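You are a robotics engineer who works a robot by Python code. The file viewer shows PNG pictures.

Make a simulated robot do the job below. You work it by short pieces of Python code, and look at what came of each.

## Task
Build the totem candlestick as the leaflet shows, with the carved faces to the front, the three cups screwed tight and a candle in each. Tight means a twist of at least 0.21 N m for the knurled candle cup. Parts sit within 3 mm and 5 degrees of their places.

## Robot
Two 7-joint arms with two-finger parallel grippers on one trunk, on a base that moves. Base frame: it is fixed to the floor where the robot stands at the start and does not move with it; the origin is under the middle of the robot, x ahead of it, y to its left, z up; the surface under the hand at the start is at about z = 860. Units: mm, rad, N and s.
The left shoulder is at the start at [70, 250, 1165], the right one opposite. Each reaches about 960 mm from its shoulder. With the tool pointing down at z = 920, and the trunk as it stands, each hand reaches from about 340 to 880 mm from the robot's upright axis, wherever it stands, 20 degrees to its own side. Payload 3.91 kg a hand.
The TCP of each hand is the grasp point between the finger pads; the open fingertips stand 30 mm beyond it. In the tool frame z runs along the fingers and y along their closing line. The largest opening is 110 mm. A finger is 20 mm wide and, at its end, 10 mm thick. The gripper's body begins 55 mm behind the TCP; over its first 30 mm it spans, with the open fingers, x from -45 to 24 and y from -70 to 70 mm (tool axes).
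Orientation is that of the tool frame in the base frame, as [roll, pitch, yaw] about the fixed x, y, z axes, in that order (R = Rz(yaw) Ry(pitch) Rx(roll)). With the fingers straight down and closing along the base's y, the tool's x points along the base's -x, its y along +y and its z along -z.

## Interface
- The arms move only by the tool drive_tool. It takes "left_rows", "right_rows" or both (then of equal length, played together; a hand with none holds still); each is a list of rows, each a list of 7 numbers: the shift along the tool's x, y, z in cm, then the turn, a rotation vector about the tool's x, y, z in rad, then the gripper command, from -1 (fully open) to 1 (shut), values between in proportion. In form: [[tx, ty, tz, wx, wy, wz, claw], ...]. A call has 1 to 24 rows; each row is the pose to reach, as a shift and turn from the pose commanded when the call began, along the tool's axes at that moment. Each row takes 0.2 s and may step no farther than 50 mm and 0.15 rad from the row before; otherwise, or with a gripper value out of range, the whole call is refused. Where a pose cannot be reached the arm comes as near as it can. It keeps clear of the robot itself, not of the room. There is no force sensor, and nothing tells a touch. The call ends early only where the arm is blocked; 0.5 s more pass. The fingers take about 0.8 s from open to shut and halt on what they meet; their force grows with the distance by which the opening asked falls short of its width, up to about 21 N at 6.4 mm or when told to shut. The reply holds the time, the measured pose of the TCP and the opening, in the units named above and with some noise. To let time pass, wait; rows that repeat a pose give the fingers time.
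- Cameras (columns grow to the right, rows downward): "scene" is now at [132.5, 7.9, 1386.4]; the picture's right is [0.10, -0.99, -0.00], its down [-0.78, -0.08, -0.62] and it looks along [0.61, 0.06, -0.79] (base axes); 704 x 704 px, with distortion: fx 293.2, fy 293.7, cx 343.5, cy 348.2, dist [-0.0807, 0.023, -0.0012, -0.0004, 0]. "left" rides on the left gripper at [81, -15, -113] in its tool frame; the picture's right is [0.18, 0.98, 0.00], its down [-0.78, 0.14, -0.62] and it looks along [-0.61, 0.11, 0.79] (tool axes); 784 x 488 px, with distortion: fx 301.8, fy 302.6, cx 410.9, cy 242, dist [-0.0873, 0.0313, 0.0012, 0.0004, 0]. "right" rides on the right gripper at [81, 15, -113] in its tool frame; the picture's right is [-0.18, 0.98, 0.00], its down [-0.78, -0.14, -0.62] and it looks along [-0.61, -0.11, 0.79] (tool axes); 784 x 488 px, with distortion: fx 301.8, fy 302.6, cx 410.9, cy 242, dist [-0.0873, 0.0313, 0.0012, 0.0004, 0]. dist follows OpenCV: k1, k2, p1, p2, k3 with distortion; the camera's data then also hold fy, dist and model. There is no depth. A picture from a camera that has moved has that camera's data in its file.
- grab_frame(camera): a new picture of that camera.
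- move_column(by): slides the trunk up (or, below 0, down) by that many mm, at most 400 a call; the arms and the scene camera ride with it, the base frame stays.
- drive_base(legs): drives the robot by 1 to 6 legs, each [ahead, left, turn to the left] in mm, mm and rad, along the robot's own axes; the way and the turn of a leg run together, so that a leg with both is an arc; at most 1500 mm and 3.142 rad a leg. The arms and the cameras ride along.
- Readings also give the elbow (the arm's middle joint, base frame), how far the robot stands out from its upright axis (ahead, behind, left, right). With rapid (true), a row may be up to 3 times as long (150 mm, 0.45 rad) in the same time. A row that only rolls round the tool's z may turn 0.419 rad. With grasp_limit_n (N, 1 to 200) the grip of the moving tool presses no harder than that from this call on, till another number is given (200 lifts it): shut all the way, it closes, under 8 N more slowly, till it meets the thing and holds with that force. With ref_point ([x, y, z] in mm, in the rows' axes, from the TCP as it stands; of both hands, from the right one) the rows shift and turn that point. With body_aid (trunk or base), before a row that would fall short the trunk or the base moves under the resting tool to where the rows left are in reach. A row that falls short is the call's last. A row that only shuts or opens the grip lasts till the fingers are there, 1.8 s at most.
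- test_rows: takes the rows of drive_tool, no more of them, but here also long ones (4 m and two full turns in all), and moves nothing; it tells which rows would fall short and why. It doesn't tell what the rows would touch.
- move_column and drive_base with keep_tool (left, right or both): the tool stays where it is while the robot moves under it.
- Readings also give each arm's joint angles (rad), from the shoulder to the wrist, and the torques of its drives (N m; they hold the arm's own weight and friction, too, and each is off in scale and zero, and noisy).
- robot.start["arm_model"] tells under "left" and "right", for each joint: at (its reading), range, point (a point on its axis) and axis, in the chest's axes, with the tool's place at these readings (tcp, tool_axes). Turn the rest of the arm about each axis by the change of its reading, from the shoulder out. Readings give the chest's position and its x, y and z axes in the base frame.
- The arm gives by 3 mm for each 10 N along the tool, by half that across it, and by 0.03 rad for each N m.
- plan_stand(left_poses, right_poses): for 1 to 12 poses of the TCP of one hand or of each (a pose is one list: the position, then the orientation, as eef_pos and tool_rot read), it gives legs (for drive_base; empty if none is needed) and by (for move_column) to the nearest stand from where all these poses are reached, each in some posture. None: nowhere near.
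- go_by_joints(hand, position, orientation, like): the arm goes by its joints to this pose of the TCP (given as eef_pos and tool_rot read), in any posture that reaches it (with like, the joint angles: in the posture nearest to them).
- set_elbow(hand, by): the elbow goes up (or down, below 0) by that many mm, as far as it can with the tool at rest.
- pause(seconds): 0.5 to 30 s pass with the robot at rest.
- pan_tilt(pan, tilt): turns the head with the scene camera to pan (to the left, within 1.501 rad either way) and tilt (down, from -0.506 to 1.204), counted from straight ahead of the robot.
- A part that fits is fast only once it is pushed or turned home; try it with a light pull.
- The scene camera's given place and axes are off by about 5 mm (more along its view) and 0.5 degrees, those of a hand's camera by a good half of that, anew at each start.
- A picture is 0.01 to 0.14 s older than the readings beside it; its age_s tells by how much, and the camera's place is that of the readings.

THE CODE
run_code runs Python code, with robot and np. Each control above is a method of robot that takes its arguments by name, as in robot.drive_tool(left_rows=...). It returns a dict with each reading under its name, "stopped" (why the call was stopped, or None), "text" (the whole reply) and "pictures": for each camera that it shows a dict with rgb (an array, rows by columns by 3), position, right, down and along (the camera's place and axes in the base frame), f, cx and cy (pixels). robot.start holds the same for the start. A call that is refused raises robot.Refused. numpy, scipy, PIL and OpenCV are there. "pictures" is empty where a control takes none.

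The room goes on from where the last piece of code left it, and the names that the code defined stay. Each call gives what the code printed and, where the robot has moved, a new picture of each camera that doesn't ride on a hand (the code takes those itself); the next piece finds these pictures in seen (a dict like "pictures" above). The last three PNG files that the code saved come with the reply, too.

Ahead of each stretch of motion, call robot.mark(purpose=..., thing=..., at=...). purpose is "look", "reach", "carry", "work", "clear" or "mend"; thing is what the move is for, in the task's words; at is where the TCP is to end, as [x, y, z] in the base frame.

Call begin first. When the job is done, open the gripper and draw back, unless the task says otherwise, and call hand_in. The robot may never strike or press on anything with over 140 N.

Request:
begin()

```text
The code runs in /workdir/runs/start0.
time: 0.0
left_eef_pos: [516.5, 256.2, 1134.8]
left_tool_rot: [3.141, -0.003, 3.141]
left_gripper_width: 109.9
left_joint angles: [1.538, 0.864, -1.08, 1.936, 1.724, -2.011, 1.1]
left_joint torques: [20.09, 0.11, 8.22, -2.34, 0.0, 0.03, -0.14]
left_elbow: [345.1, 543.1, 1165.2]
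right_eef_pos: [459.8, -201.7, 1205.3]
right_tool_rot: [3.141, -0.002, -3.141]
right_gripper_width: 109.9
right_joint angles: [1.777, 0.782, -1.148, 1.995, -1.175, 2.011, -1.806]
right_joint torques: [19.07, -2.71, 7.14, -3.17, 0.14, -0.13, -0.05]
right_elbow: [358.6, -516.6, 1235.1]
trunk travel left (down, up): [-600.0, 340.0]
robot x, y, heading: [1.9, -2.6, 0.001]
stands out: [571.0, 290.0, 626.0, 599.0]
chest position: [5.1, -0.1, 1164.1]
chest axes: [[1.0, 0.0, -0.0037], [0.0, 1.0, -0.0002], [0.0037, 0.0002, 1.0]]
head pan, tilt: [0.099, 0.901]
at 0 s; pictures: scene
```

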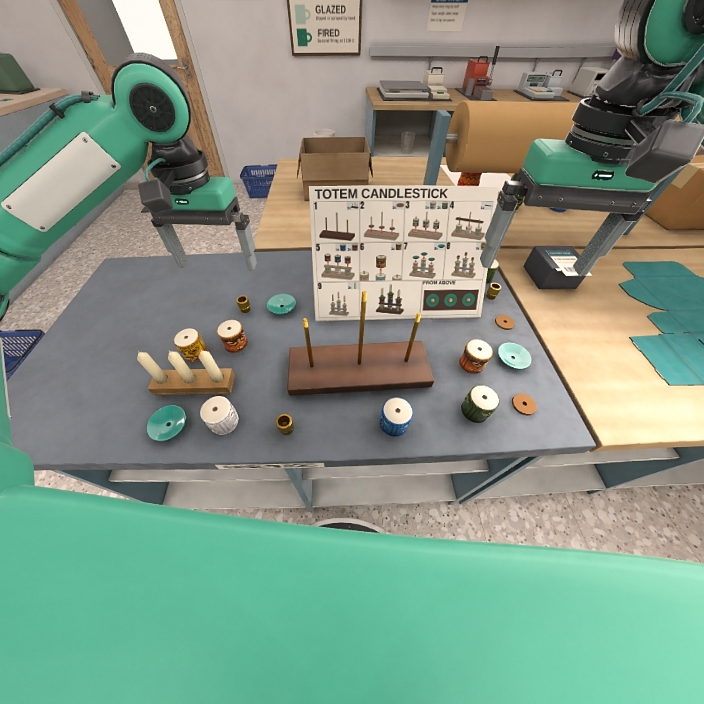

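```python
import numpy as np, cv2
from PIL import Image
print(robot.start.keys())
print(robot.start['arm_model'])
P={}
for c in ['scene','left','right']:
    r=robot.grab_frame(camera=c)
    p=r['pictures'][c]; P[c]=p
    print(c,{k:v for k,v in p.items() if k!='rgb'})
im=Image.fromarray(P['scene']['rgb'])
im.crop((300,175,510,330)).resize((1470,1085),Image.LANCZOS).save('leaf.png')
Image.fromarray(P['left']['rgb']).resize((1568,976),Image.LANCZOS).save('l.png')
Image.fromarray(P['right']['rgb']).resize((1568,976),Image.LANCZOS).save('r.png')
```

```text
dict_keys(['stopped', 'text', 'time', 'left_eef_pos', 'left_tool_rot', 'left_gripper_width', 'left_joint angles', 'left_joint torques', 'left_elbow', 'right_eef_pos', 'right_tool_rot', 'right_gripper_width', 'right_joint angles', 'right_joint torques', 'right_elbow', 'trunk travel left (down, up)', 'robot x, y, heading', 'stands out', 'chest position', 'chest axes', 'head pan, tilt', 'pictures', 'arm_model'])
{'left': {'at': [1.53816, 0.86394, -1.08018, 1.93592, 1.72404, -2.01079, 1.10043], 'range': [[-1.15192, 2.96706], [-0.40143, 2.56563], [-2.56563, 2.56563], [0.03491, 2.51327], [-2.86234, 2.86234], [-2.00713, 2.00713], [-3.00197, 3.00197]], 'point': [[65.7, 174.2, 0.6], [65.7, 249.8, 0.6], [143.6, 341.1, -1.6], [339.0, 542.5, 2.2], [404.2, 457.1, 55.8], [506.7, 254.2, 163.6], [507.1, 254.2, 108.6]], 'axis': [[0.0, -1.0, -0.0002], [0.0289, -0.0002, 0.9996], [-0.6491, -0.7604, 0.0186], [0.3326, -0.3058, -0.8921], [-0.4073, 0.8066, -0.4283], [-0.8914, -0.4532, -0.0059], [-0.0064, -0.0003, 1.0]], 'slides': [False, False, False, False, False, False, False], 'tcp': [507.9, 254.2, -26.4], 'tool_axes': [[-1.0, 0.0001, -0.0064], [0.0001, 1.0, 0.0003], [0.0064, 0.0003, -1.0]]}, 'right': {'at': [1.77692, 0.78191, -1.14843, 1.99526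, -1.17461, 2.00992, -1.80711], 'range': [[-1.15192, 2.96706], [-0.40143, 2.56563], [-2.56563, 2.56563], [0.03491, 2.51327], [-2.86234, 2.86234], [-2.00713, 2.00713], [-3.00197, 3.00197]], 'point': [[65.7, -174.6, 0.5], [65.7, -250.2, 0.5], [148.9, -334.7, 18.3], [354.1, -519.1, 70.3], [396.0, -422.4, 127.9], [448.7, -201.0, 235.2], [449.0, -201.0, 180.2]], 'axis': [[0.0, -1.0, -0.0002], [0.2082, 0.0002, -0.9781], [0.694, -0.7046, 0.1476], [-0.4724, -0.291, 0.832], [0.2092, 0.8799, 0.4265], [-0.9722, 0.2341, -0.0062], [0.0064, 0.0001, -1.0]], 'slides': [False, False, False, False, False, False, False], 'tcp': [449.9, -201.0, 45.2], 'tool_axes': [[-1.0, 0.0, -0.0064], [0.0, 1.0, 0.0001], [0.0064, 0.0001, -1.0]]}}
scene {'position': array([ 132.5,    7.9, 1386.4]), 'right': array([ 9.95e-02, -9.95e-01, -2.00e-04]), 'down': array([-0.7825, -0.0781, -0.6177]), 'along': array([ 0.6146,  0.0616, -0.7864]), 'f': 293.2, 'cx': 343.5, 'cy': 348.2, 'fy': 293.7, 'dist': array([-0.0807,  0.023 , -0.0012, -0.0004,  0.    ]), 'model': 'radial', 'age_s': 0.027}
left {'position': array([ 435.9,  239.3, 1245.6]), 'right': array([-1.789e-01,  9.839e-01,  7.000e-04]), 'down': array([0.7761, 0.1407, 0.6147]), 'along': array([ 0.6046,  0.1105, -0.7887]), 'f': 301.8, 'cx': 410.9, 'cy': 242.0, 'fy': 302.6, 'dist': array([-0.0873,  0.0313,  0.0012,  0.0004,  0.    ]), 'model': 'radial', 'age_s': 0.033}
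right {'position': array([ 377. , -186.8, 1319.4]), 'right': array([ 0.1785,  0.9839, -0.001 ]), 'down': array([ 0.7768, -0.1403,  0.6139]), 'along': array([ 0.6039, -0.1104, -0.7894]), 'f': 301.8, 'cx': 410.9, 'cy': 242.0, 'fy': 302.6, 'dist': array([-0.0873,  0.0313,  0.0012,  0.0004,  0.    ]), 'model': 'radial', 'age_s': 0.036}
at 0 s; pictures: leaf.png, l.png, r.png
```

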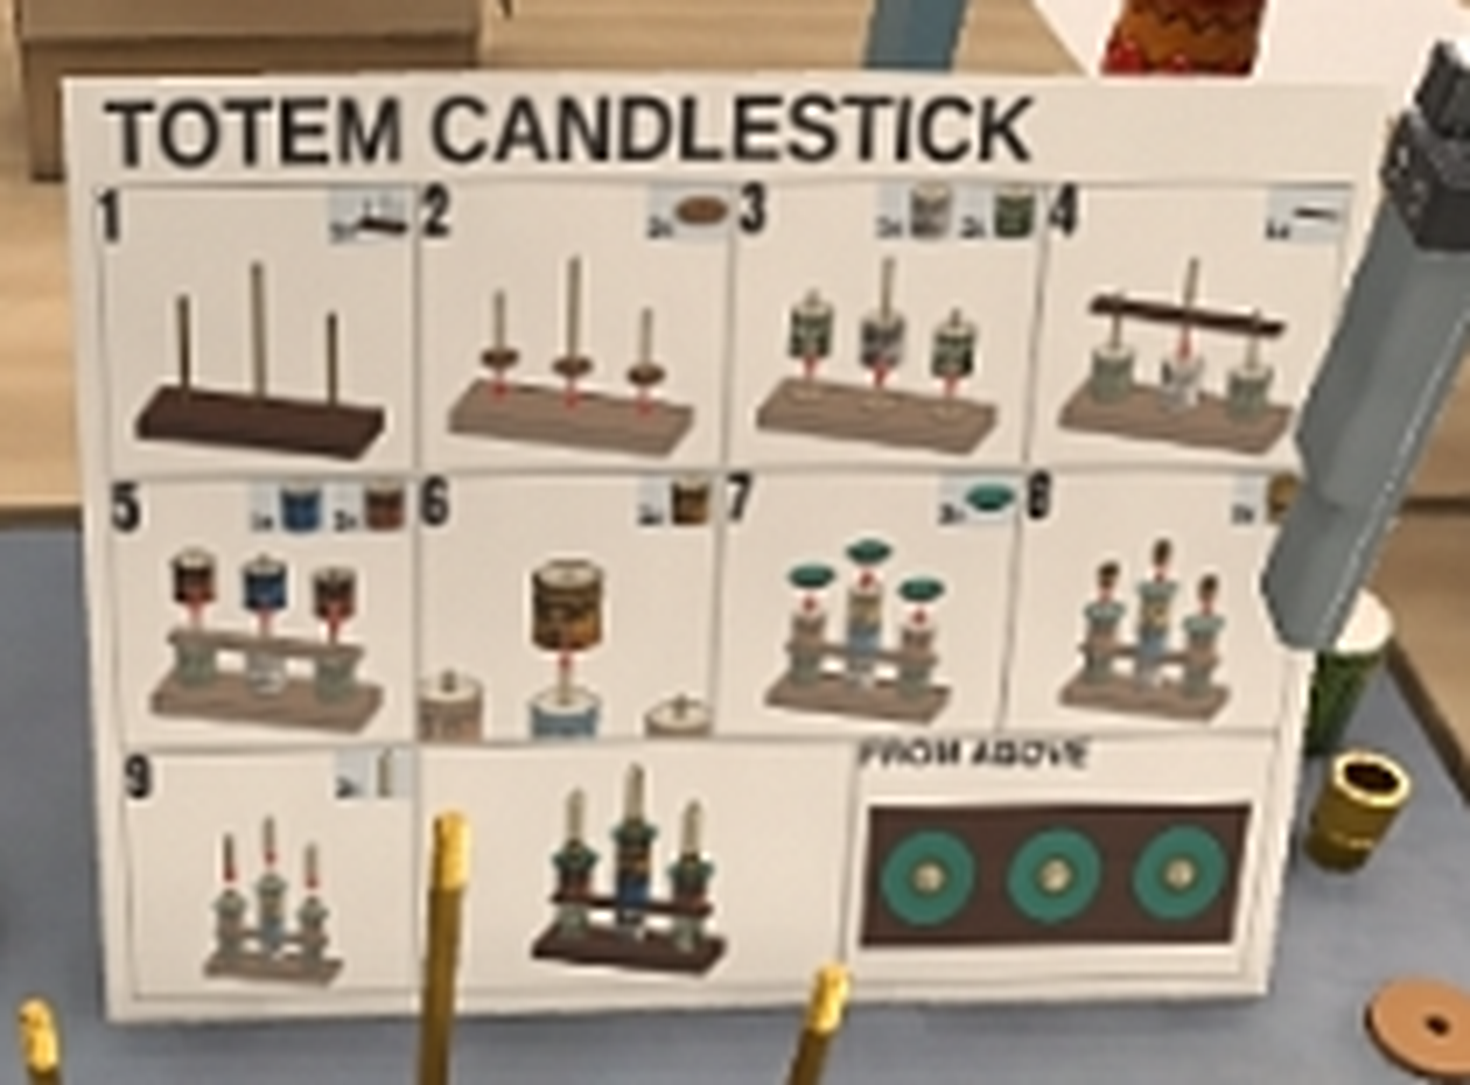

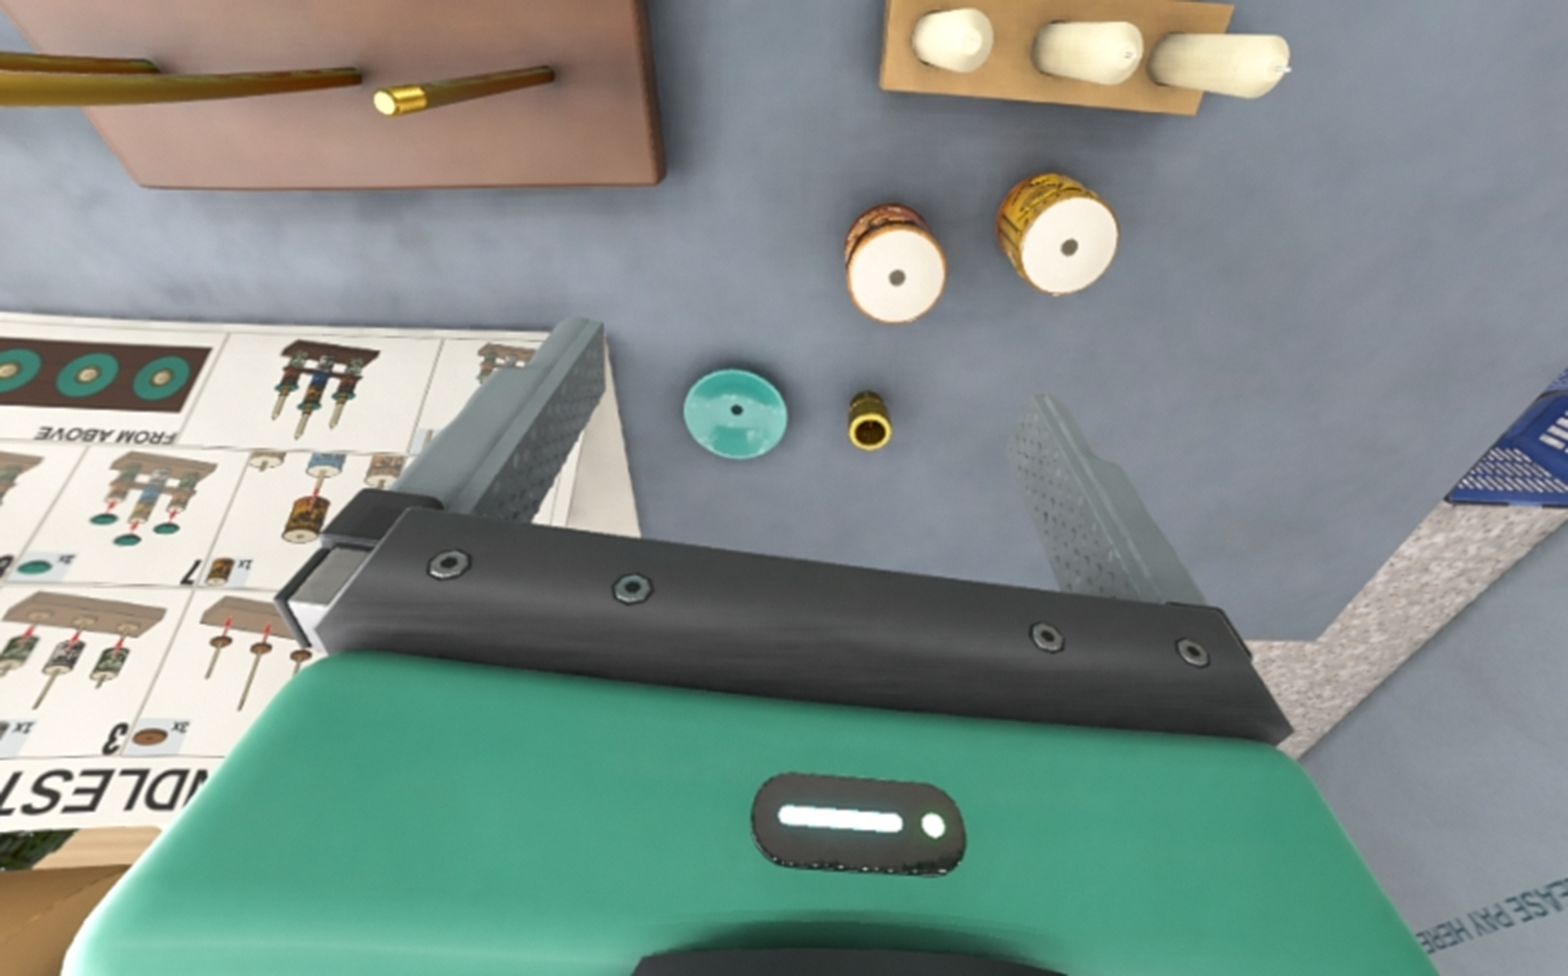

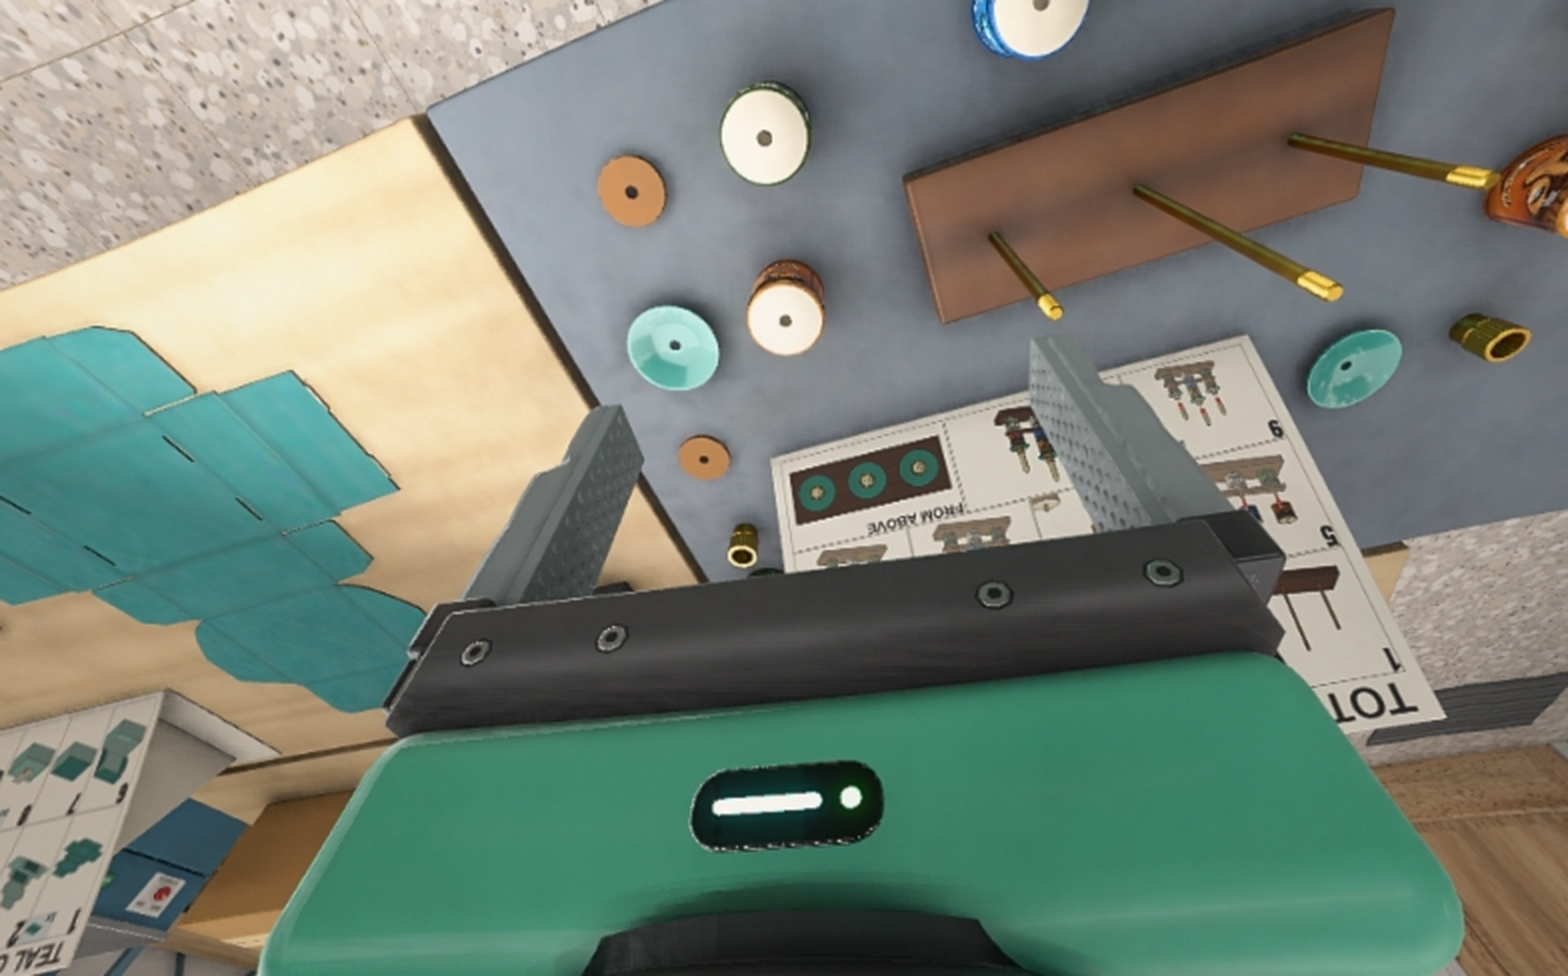

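```python
# average several frames for lower noise
def avg(c,n=6):
    fr=[robot.grab_frame(camera=c)['pictures'][c] for i in range(n)]
    p=dict(fr[0]); p['rgb']=np.mean([f['rgb'].astype(float) for f in fr],0).round().astype(np.uint8); return p
S0=avg('scene'); L0=avg('left'); R0=avg('right')
im=Image.fromarray(S0['rgb'])
im.crop((120,260,340,460)).resize((1320,1200),Image.LANCZOS).save('a.png')
im.crop((360,230,600,460)).resize((1440,1380),Image.LANCZOS).save('b.png')
im.crop((230,80,704,300)).resize((1422,660),Image.LANCZOS).save('c.png')
print(robot.grab_frame(camera='scene')['time'])
```

```text
Traceback (most recent call last):
  File "code2", line 11, in <module>
    print(robot.grab_frame(camera='scene')['time'])
          ~~~~~~~~~~~~~~~~~~~~~~~~~~~~~~~~^^^^^^^^
KeyError: 'time'
at 0 s; pictures: a.png, b.png, c.png
```

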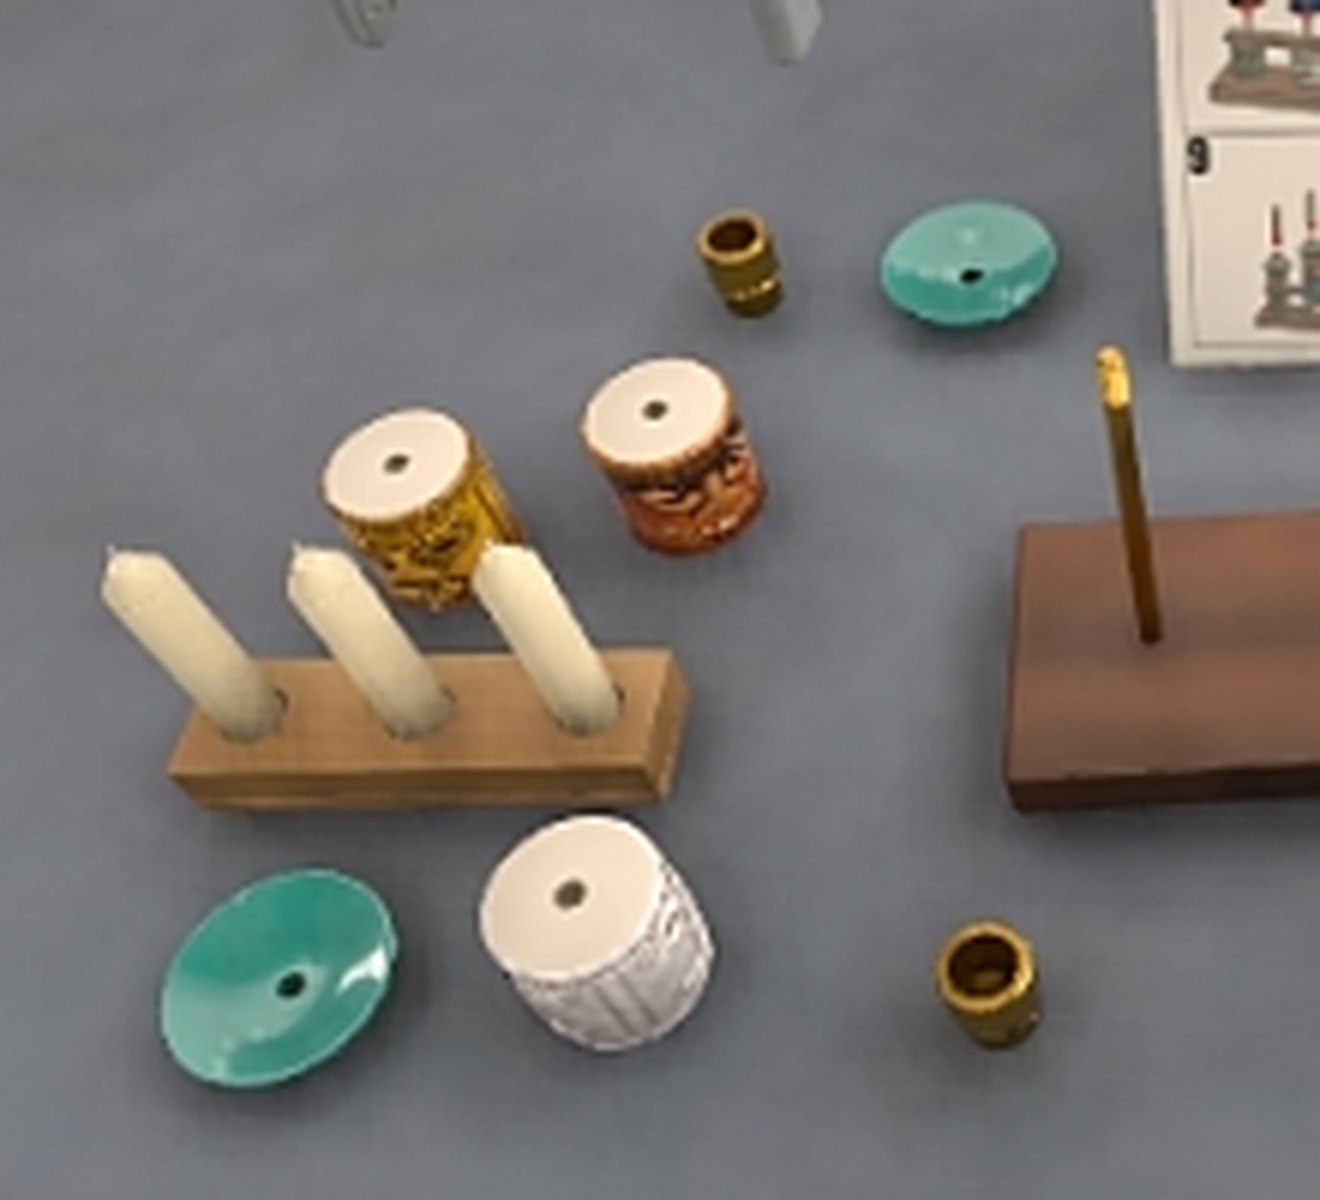

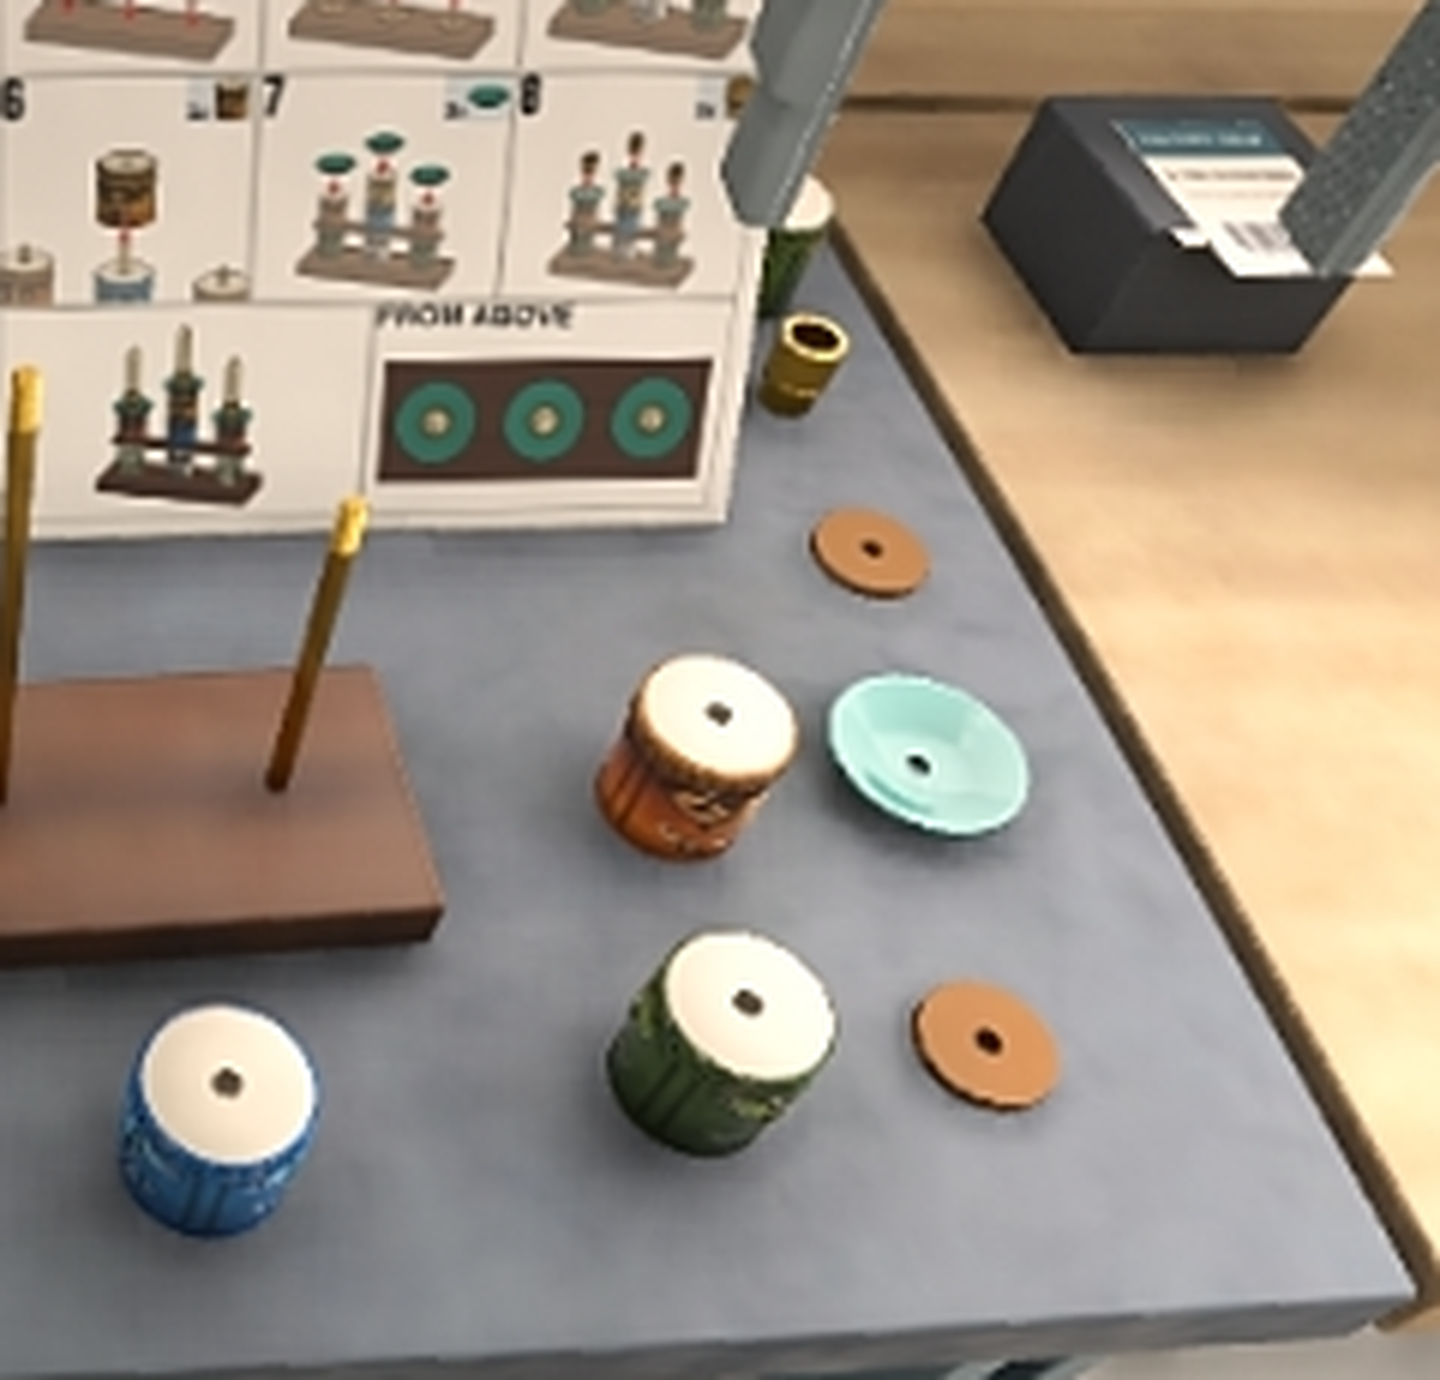

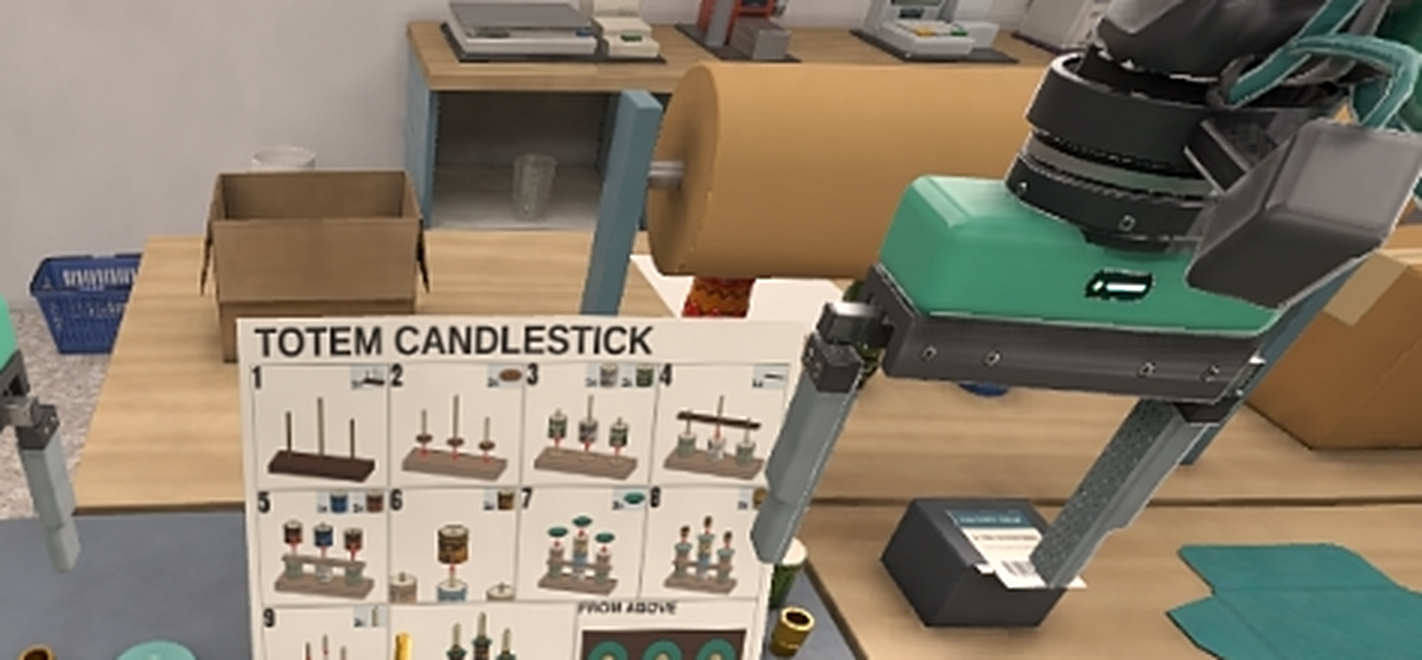

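```python
from scipy.spatial.transform import Rotation as Rot
from scipy.optimize import least_squares
np.set_printoptions(precision=2,suppress=True,linewidth=160)
def K_(p): return np.array([[p['f'],0,p['cx']],[0,p['fy'],p['cy']],[0,0,1.]])
def Rc(p):
    M=np.array([p['right'],p['down'],p['along']],float).T
    u,s,vt=np.linalg.svd(M); return u@vt
def ray(p,uv):
    uv=np.array(uv,float).reshape(-1,1,2)
    n=cv2.undistortPointsIter(uv,K_(p),np.array(p['dist'],float),None,None,(3,50,1e-9)).reshape(-1,2)
    d=np.c_[n,np.ones(len(n))]@Rc(p).T
    return d/np.linalg.norm(d,axis=1)[:,None]
def onz(p,uv,z):
    d=ray(p,uv); o=np.array(p['position'],float)
    r=o+d*((z-o[2])/d[:,2])[:,None]
    return r[0] if len(r)==1 else r
def proj(p,X):
    X=np.array(X,float).reshape(-1,3)
    c=(X-np.array(p['position']))@Rc(p)
    x=c[:,0]/c[:,2]; y=c[:,1]/c[:,2]; k1,k2,p1,p2,k3=p['dist']; r2=x*x+y*y
    g=1+k1*r2+k2*r2**2+k3*r2**3
    xd=x*g+2*p1*x*y+p2*(r2+2*x*x); yd=y*g+p1*(r2+2*y*y)+2*p2*x*y
    r=np.c_[p['f']*xd+p['cx'],p['fy']*yd+p['cy']]
    return r[0] if len(r)==1 else r
def tri(obs):
    A=np.zeros((3,3));b=np.zeros(3)
    for p,uv in obs:
        d=ray(p,uv)[0]; M=np.eye(3)-np.outer(d,d); A+=M; b+=M@np.array(p['position'])
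    X=np.linalg.solve(A,b)
    return X,[ (proj(p,X)-np.array(uv)).round(1) for p,uv in obs]
def up(u,v,s,x0=0,y0=0): return ((u+0.5)/s-0.5+x0,(v+0.5)/s-0.5+y0)
a=lambda u,v: up(u,v,6,120,260)
b=lambda u,v: up(u,v,6,360,230)
h=lambda u,v: up(u,v,2)
T={
'redL top':[(S0,a(655,410)),(L0,h(897,277))],
'yellow top':[(S0,a(397,463)),(L0,h(1069,246))],
'dishL1 hole':[(S0,a(970,274)),(L0,h(737,409)),(R0,h(1346,365))],
'cupL1 top':[(S0,a(733,236)),(L0,h(870,429)),(R0,h(1507,345))],
'rodL base':[(S0,a(1152,636)),(L0,h(549,74)),(R0,h(1294,140))],
'rodL top':[(S0,a(1108,354)),(L0,h(385,102))],
'rodM base':[(L0,h(357,76)),(R0,h(1139,190))],
'rodM top':[(S0,b(27,374)),(R0,h(1334,293))],
'rodR base':[(S0,b(277,785)),(R0,h(995,237))],
'rodR top':[(S0,b(353,505)),(R0,h(1055,313))],
'redR top':[(S0,b(720,712)),(R0,h(785,320))],
'green1 top':[(S0,b(748,1001)),(R0,h(764,138))],
'blue top':[(S0,b(228,1082)),(R0,h(1041,2))],
'washer1':[(S0,b(988,1040)),(R0,h(631,191))],
'washer2':[(S0,b(872,548)),(R0,h(704,459))],
'dishR hole':[(S0,b(918,764)),(R0,h(675,345))],
'cupR top':[(S0,b(815,337)),(R0,h(742,553))],
'leaf BL':[(S0,a(1173,367)),(L0,h(605,332)),(R0,h(1246,336))],
'leaf BR':[(S0,b(724,521)),(R0,h(771,459))],
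'leaf TL':[(S0,up(63,77,7,300,175)),(R0,h(1446,718))],
'base farL':[(S0,a(1022,526)),(L0,h(660,183)),(R0,h(1360,196))],
'base farR':[(S0,b(372,667)),(L0,h(142,186)),(R0,h(946,322))],
'base nearR':[(S0,b(443,906)),(R0,h(905,180))],
'base nearL':[(S0,a(1006,778)),(R0,h(1393,10))],
'candle3 tip':[(S0,a(112,551)),(L0,h(1289,69))],
'candle2 tip':[(S0,a(297,545)),(L0,h(1130,54))],
}
for k,o in T.items():
    X,e=tri(o); print(k,X.round(1),e)
for k,uv in {'leafTR':up(1392,88,7,300,175)}.items():
    print(k,onz(S0,uv,1075))
for k,uv in {'tab nearR':(596,447),'tab nearL':(35,465),'tab farL':(107,259),'green2':b(795,205)}.items():
    print(k,onz(S0,uv,860), onz(S0,uv,910))
```

```text
redL top [540.  303.5 907.3] [array([ 1. , -0.5]), array([ 1.8, -1. ])]
yellow top [506.  393.3 905.2] [array([ 0.5, -0.1]), array([ 1. , -0.2])]
dishL1 hole [674.  221.4 859.9] [array([ 1.4, -1.4]), array([1.9, 0.7]), array([ 0.1, -2.6])]
cupL1 top [656.5 315.8 889.8] [array([ 1. , -1.3]), array([1.5, 1.5]), array([-0.5, -3.3])]
rodL base [476.8 107.1 885.4] [array([ 1.1, -1.9]), array([2.5, 1.8]), array([ 0.1, -4.3])]
rodL top [ 473.5  107.2 1027.2] [array([ 1.2, -1.4]), array([ 3.4, -3.5])]
rodM base [494.1   7.6 889.6] [array([0.1, 3. ]), array([ 0.3, -2.2])]
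rodM top [ 498.7   12.4 1073.1] [array([-0.7, -1.7]), array([-2.5, -2.5])]
rodR base [516.6 -87.9 872.2] [array([-0.7, -0.9]), array([-1.3, -1.1])]
rodR top [ 517.6  -88.  1013.3] [array([-0.6, -0.9]), array([-1.3, -1.2])]
redR top [ 544.4 -246.   896.8] [array([-0.2, -0.1]), array([-0.3, -0.2])]
green1 top [ 423.7 -232.6  899.1] [array([0., 0.]), array([0., 0.])]
blue top [381.4 -65.  900.6] [array([-0.6, -0.7]), array([-1.1, -0.9])]
washer1 [ 445.  -341.5  848.6] [array([0.3, 0.2]), array([0.5, 0.2])]
washer2 [ 692.9 -362.5  838.8] [array([-0., -0.]), array([-0., -0.])]
dishR hole [ 571.2 -350.7  841.9] [array([0.1, 0.1]), array([0.2, 0.1])]
cupR top [ 792.2 -346.6  872.5] [array([0.1, 0.1]), array([0.1, 0.1])]
leaf BL [629.9 125.2 859.1] [array([ 1.4, -1.8]), array([2. , 1.4]), array([-0. , -3.8])]
leaf BR [ 704.4 -298.7  837.9] [array([-0.3, -0.3]), array([-0.5, -0.3])]
leaf TL [ 789.2  150.6 1116.2] [array([-0.2, -1.8]), array([-2. , -2.9])]
base farL [521.4 164.2 883.1] [array([ 0.6, -1.6]), array([1.4, 1.5]), array([-0.3, -3.7])]
base farR [ 568.2 -127.   885.4] [array([ 1.2, -1.9]), array([3.6, 0.3]), array([-0.1, -2.5])]
base nearR [ 469.9 -146.2  869.6] [array([-0., -0.]), array([-0., -0.])]
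base nearL [421.4 152.8 871.1] [array([-0.7, -1.1]), array([-1.7, -1.4])]
candle3 tip [411.7 419.3 970.8] [array([-0.7, -0.1]), array([-1.8,  0.3])]
candle2 tip [419.  356.7 972.5] [array([ 0.5, -0. ]), array([ 1.3, -0.4])]
leafTR [ 933.6  -309.46 1075.  ]
tab nearR [ 354.56 -449.86  860.  ] [ 333.47 -406.38  910.  ]
tab nearL [215.91 584.75 860.  ] [207.98 529.96 910.  ]
tab farL [828.43 838.61 860.  ] [762.33 759.71 910.  ]
green2 [ 913.57 -369.18  860.  ] [ 839.38 -333.36  910.  ]
at 0 s; pictures: none, as the robot has not moved
```

```python
r=robot.grab_frame(camera='left'); print(r.keys(), r['text'])
for c in ['left','right','scene']:
    for i in range(4):
        p=robot.grab_frame(camera=c)['pictures'][c]
        print(c,p['position'],p['along'].tolist(),p['right'].tolist(),p['age_s'])
im=Image.fromarray(S0['rgb'])
im.crop((0,400,704,570)).resize((1760,425),Image.LANCZOS).save('a.png')
im.crop((0,130,352,480)).resize((1408,1400),Image.LANCZOS).save('b.png')
Image.fromarray(L0['rgb']).crop((0,140,340,450)).rotate(180).resize((1360,1240),Image.LANCZOS).save('c.png')
```

```text
dict_keys(['stopped', 'text', 'taken', 'pictures']) taken
left [ 435.9  239.3 1245.6] [0.6046, 0.1105, -0.7887] [-0.1789, 0.9839, 0.0007] 0.033
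left [ 435.9  239.3 1245.6] [0.6046, 0.1105, -0.7887] [-0.1789, 0.9839, 0.0007] 0.033
left [ 435.9  239.3 1245.6] [0.6046, 0.1105, -0.7887] [-0.1789, 0.9839, 0.0007] 0.033
left [ 435.9  239.3 1245.6] [0.6046, 0.1105, -0.7887] [-0.1789, 0.9839, 0.0007] 0.033
right [ 377.  -186.8 1319.4] [0.6039, -0.1104, -0.7894] [0.1785, 0.9839, -0.001] 0.036
right [ 377.  -186.8 1319.4] [0.6039, -0.1104, -0.7894] [0.1785, 0.9839, -0.001] 0.036
right [ 377.  -186.8 1319.4] [0.6039, -0.1104, -0.7894] [0.1785, 0.9839, -0.001] 0.036
right [ 377.  -186.8 1319.4] [0.6039, -0.1104, -0.7894] [0.1785, 0.9839, -0.001] 0.036
scene [ 132.5    7.9 1386.4] [0.6146, 0.0616, -0.7864] [0.0995, -0.995, -0.0002] 0.027
scene [ 132.5    7.9 1386.4] [0.6146, 0.0616, -0.7864] [0.0995, -0.995, -0.0002] 0.027
scene [ 132.5    7.9 1386.4] [0.6146, 0.0616, -0.7864] [0.0995, -0.995, -0.0002] 0.027
scene [ 132.5    7.9 1386.4] [0.6146, 0.0616, -0.7864] [0.0995, -0.995, -0.0002] 0.027
at 0 s; pictures: a.png, b.png, c.png
```

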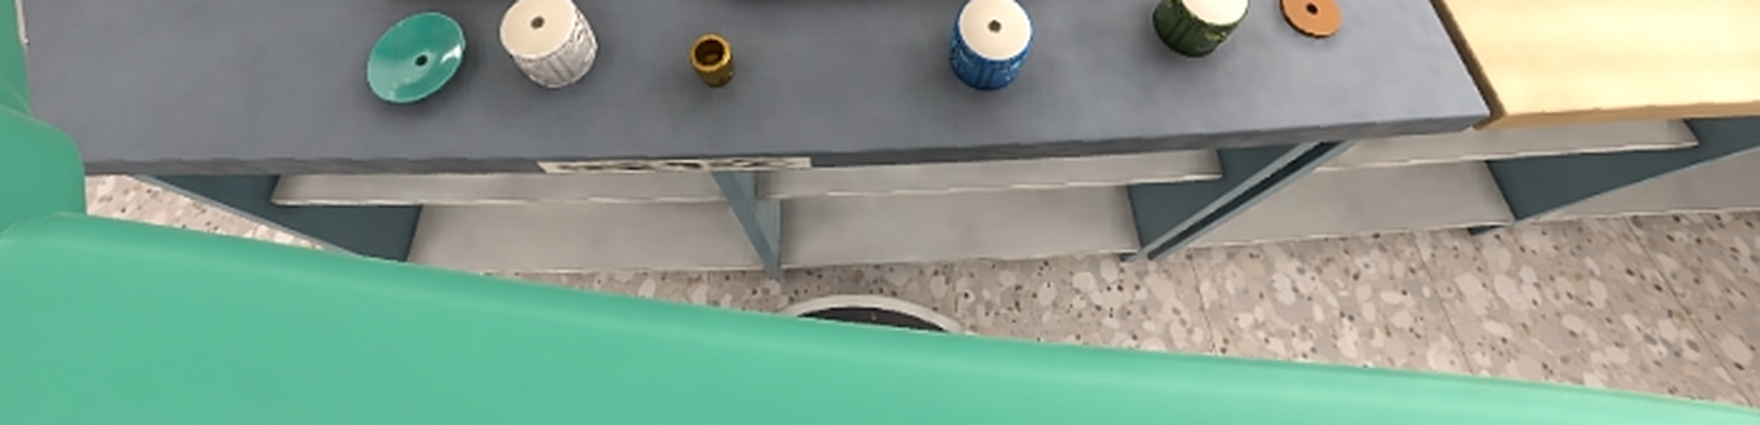

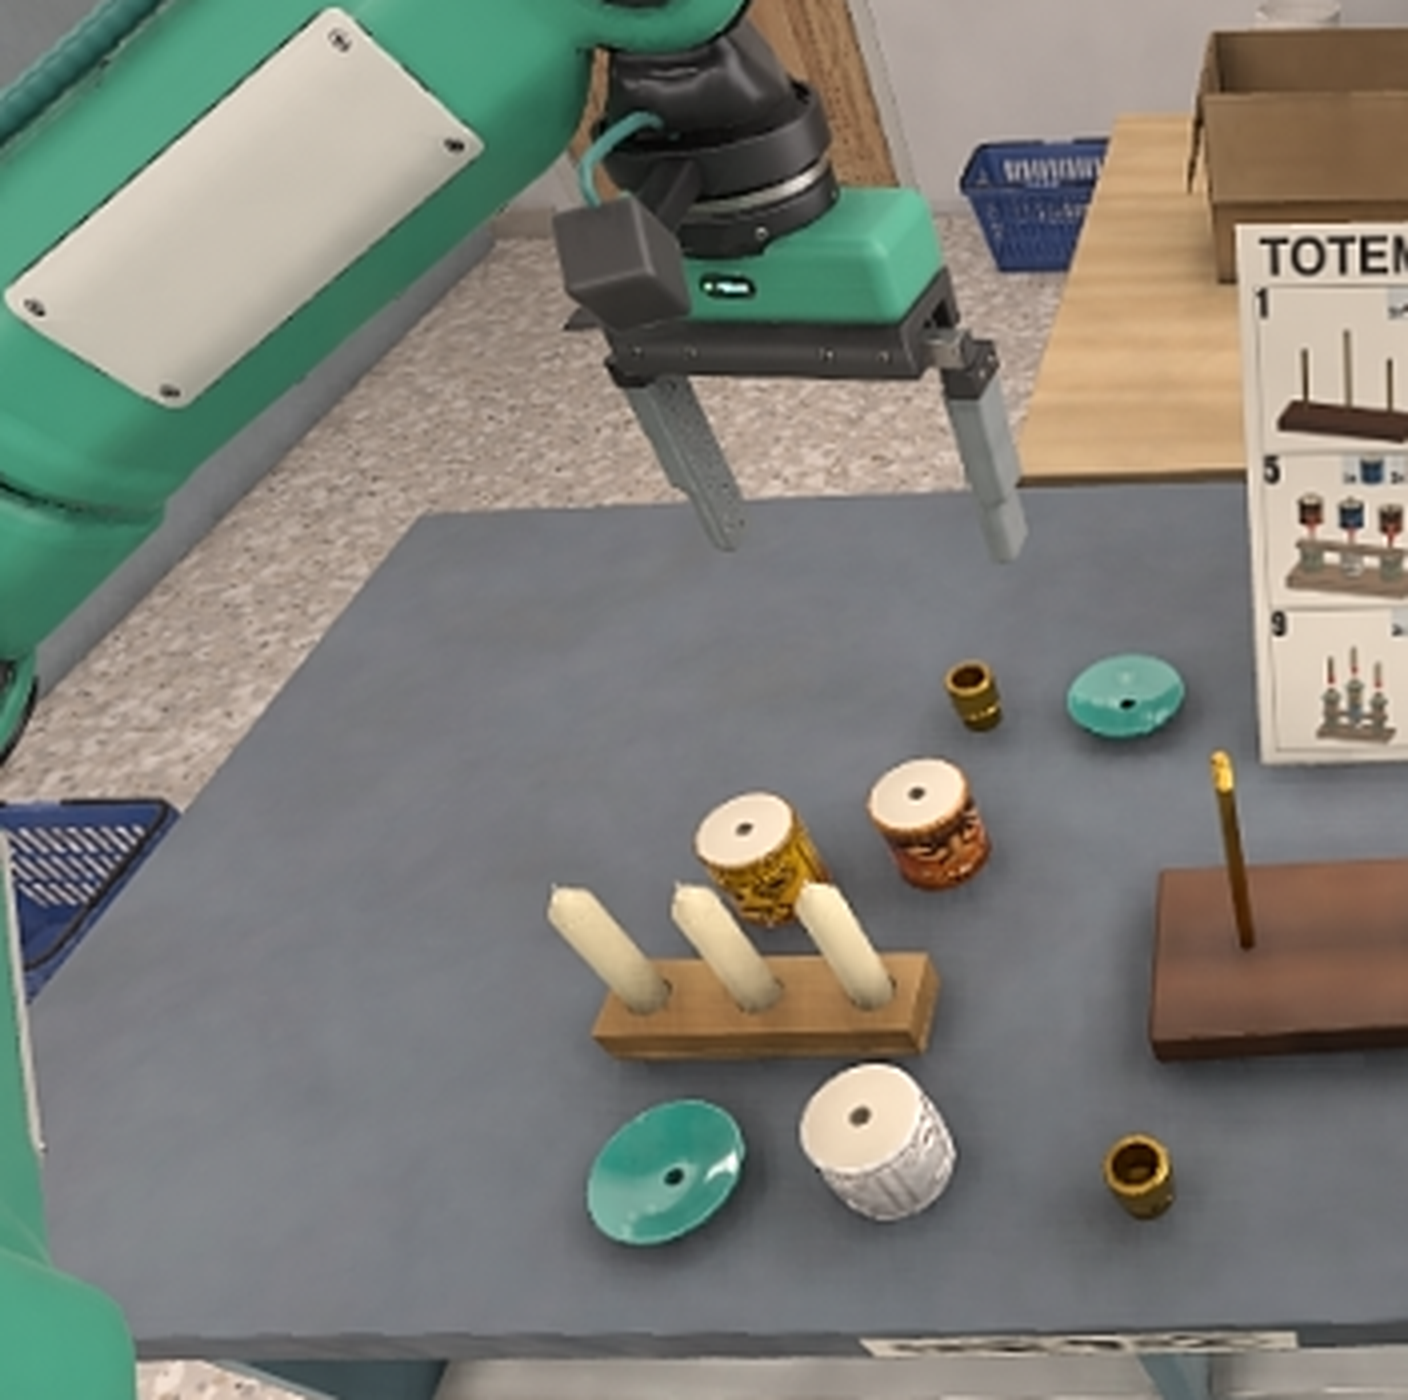

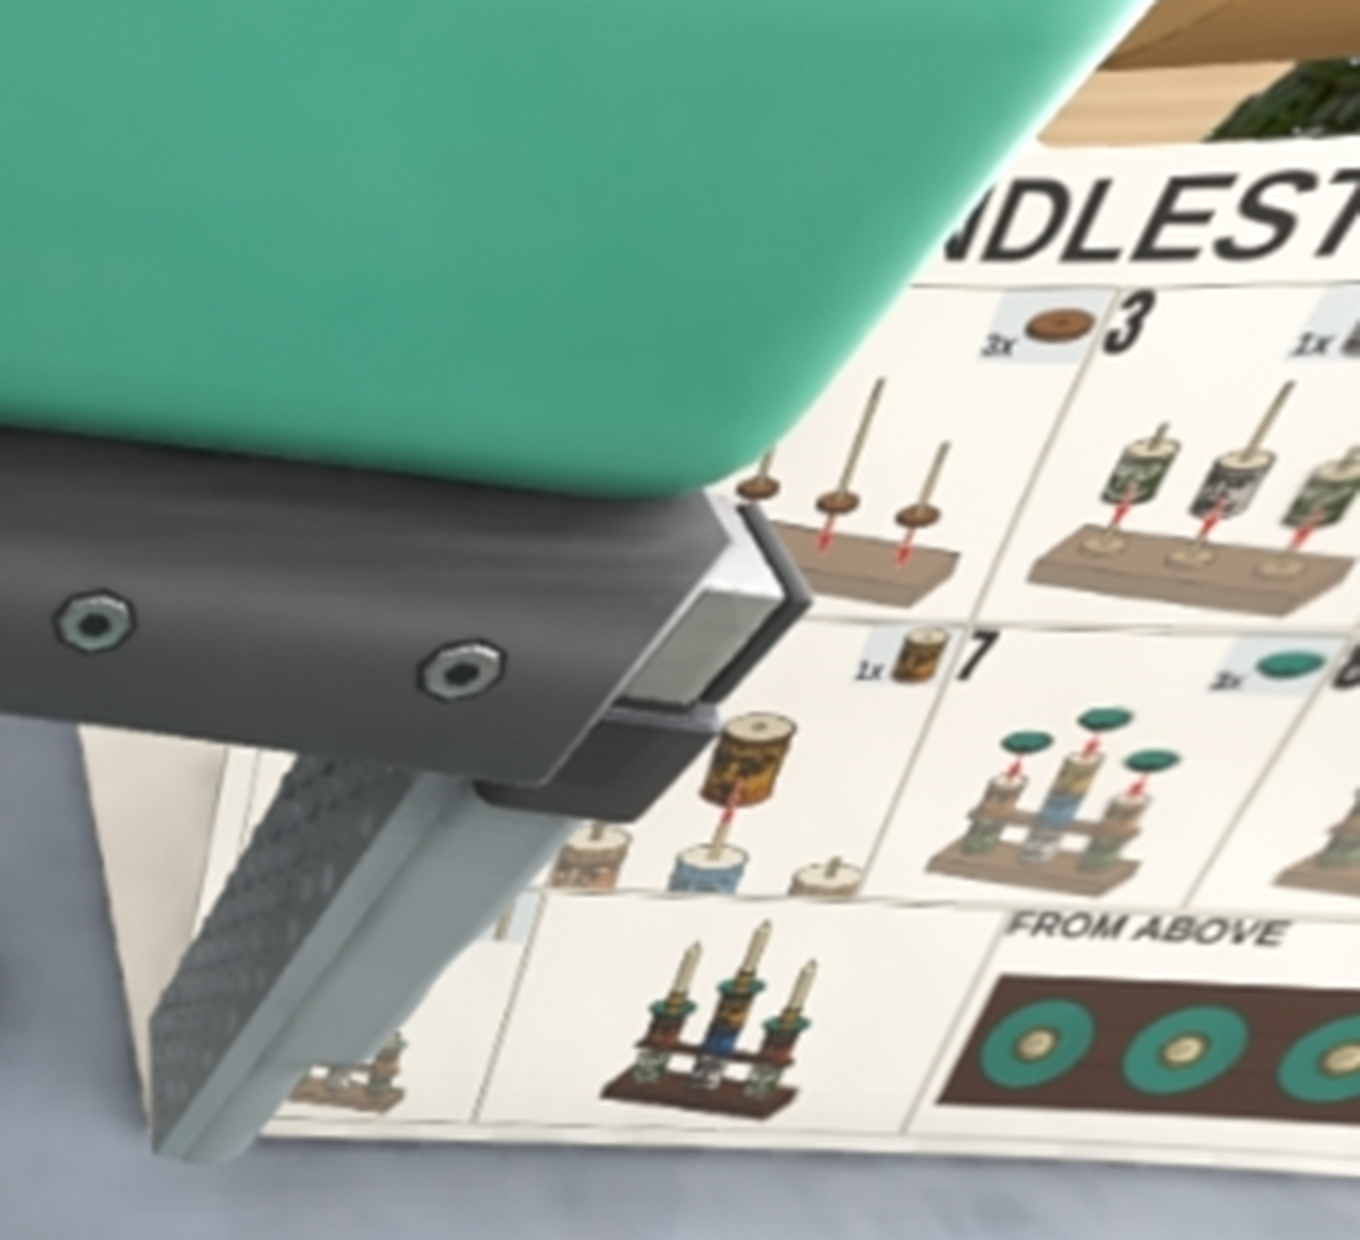

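```python
r=robot.test_rows(right_rows=[[0,0,1,0,0,0,-1]]); print(r)
RD=[]
for i in range(2):
    r=robot.pause(seconds=0.5); RD.append(r)
    print(r['text'])
    for c in ['left','right','scene']:
        p=robot.grab_frame(camera=c)['pictures'][c]
        print(c,p['position'],p['along'].tolist(),p['right'].tolist(),p['age_s'])
print(robot.start['pictures'].keys())
```

```text
{'stopped': None, 'text': 'every row is in reach', 'every row is in reach': '', 'pictures': {}}
time: 0.5
left_eef_pos: [516.8, 256.4, 1134.8]
left_tool_rot: [3.141, -0.003, 3.141]
left_gripper_width: 109.9
left_joint angles: [1.538, 0.864, -1.08, 1.934, 1.724, -2.012, 1.1]
left_joint torques: [20.66, 0.07, 8.03, -2.55, -0.03, -0.04, -0.19]
left_elbow: [345.1, 543.1, 1165.2]
right_eef_pos: [460.2, -201.7, 1205.5]
right_tool_rot: [3.141, -0.002, -3.141]
right_gripper_width: 109.9
right_joint angles: [1.777, 0.782, -1.148, 1.993, -1.175, 2.011, -1.808]
right_joint torques: [19.8, -3.1, 7.77, -3.17, 0.12, -0.15, -0.08]
right_elbow: [358.6, -516.6, 1235.1]
trunk travel left (down, up): [-600.0, 340.0]
robot x, y, heading: [1.9, -2.6, 0.001]
stands out: [571.0, 290.0, 626.0, 598.0]
chest position: [5.2, -0.1, 1164.1]
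chest axes: [[1.0, 0.0, -0.0038], [0.0, 1.0, -0.0002], [0.0038, 0.0002, 1.0]]
head pan, tilt: [0.099, 0.901]
left [ 436.3  239.4 1245.7] [0.6037, 0.1104, -0.7895] [-0.1788, 0.9839, 0.0009] 0.044
right [ 377.5 -186.7 1319.7] [0.6028, -0.1106, -0.7903] [0.1786, 0.9839, -0.0015] 0.047
scene [ 132.5    8.  1386.4] [0.6146, 0.0616, -0.7864] [0.0995, -0.995, -0.0002] 0.038
time: 1.0
left_eef_pos: [516.7, 256.3, 1134.9]
left_tool_rot: [3.141, -0.003, 3.141]
left_gripper_width: 109.9
left_joint angles: [1.538, 0.864, -1.08, 1.934, 1.724, -2.011, 1.1]
left_joint torques: [20.04, 0.05, 8.3, -2.09, 0.01, 0.01, -0.11]
left_elbow: [345.1, 543.1, 1165.2]
right_eef_pos: [460.1, -201.6, 1205.6]
right_tool_rot: [3.141, -0.002, -3.141]
right_gripper_width: 109.9
right_joint angles: [1.777, 0.78, -1.148, 1.993, -1.175, 2.011, -1.808]
right_joint torques: [18.98, -2.82, 7.56, -3.1, 0.16, -0.16, -0.05]
right_elbow: [358.6, -516.6, 1235.1]
trunk travel left (down, up): [-600.0, 340.0]
robot x, y, heading: [1.9, -2.6, 0.001]
stands out: [571.0, 290.0, 626.0, 598.0]
chest position: [5.2, -0.1, 1164.1]
chest axes: [[1.0, 0.0, -0.0037], [0.0, 1.0, -0.0002], [0.0037, 0.0002, 1.0]]
head pan, tilt: [0.099, 0.901]
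left [ 436.2  239.4 1245.8] [0.6039, 0.1104, -0.7893] [-0.1788, 0.9839, 0.0008] 0.054
right [ 377.4 -186.7 1319.7] [0.6031, -0.1105, -0.79] [0.1785, 0.9839, -0.0014] 0.025
scene [ 132.5    7.9 1386.4] [0.6146, 0.0616, -0.7864] [0.0995, -0.995, -0.0002] 0.048
dict_keys(['scene', 'right', 'left'])
at 1 s; pictures: scene
```

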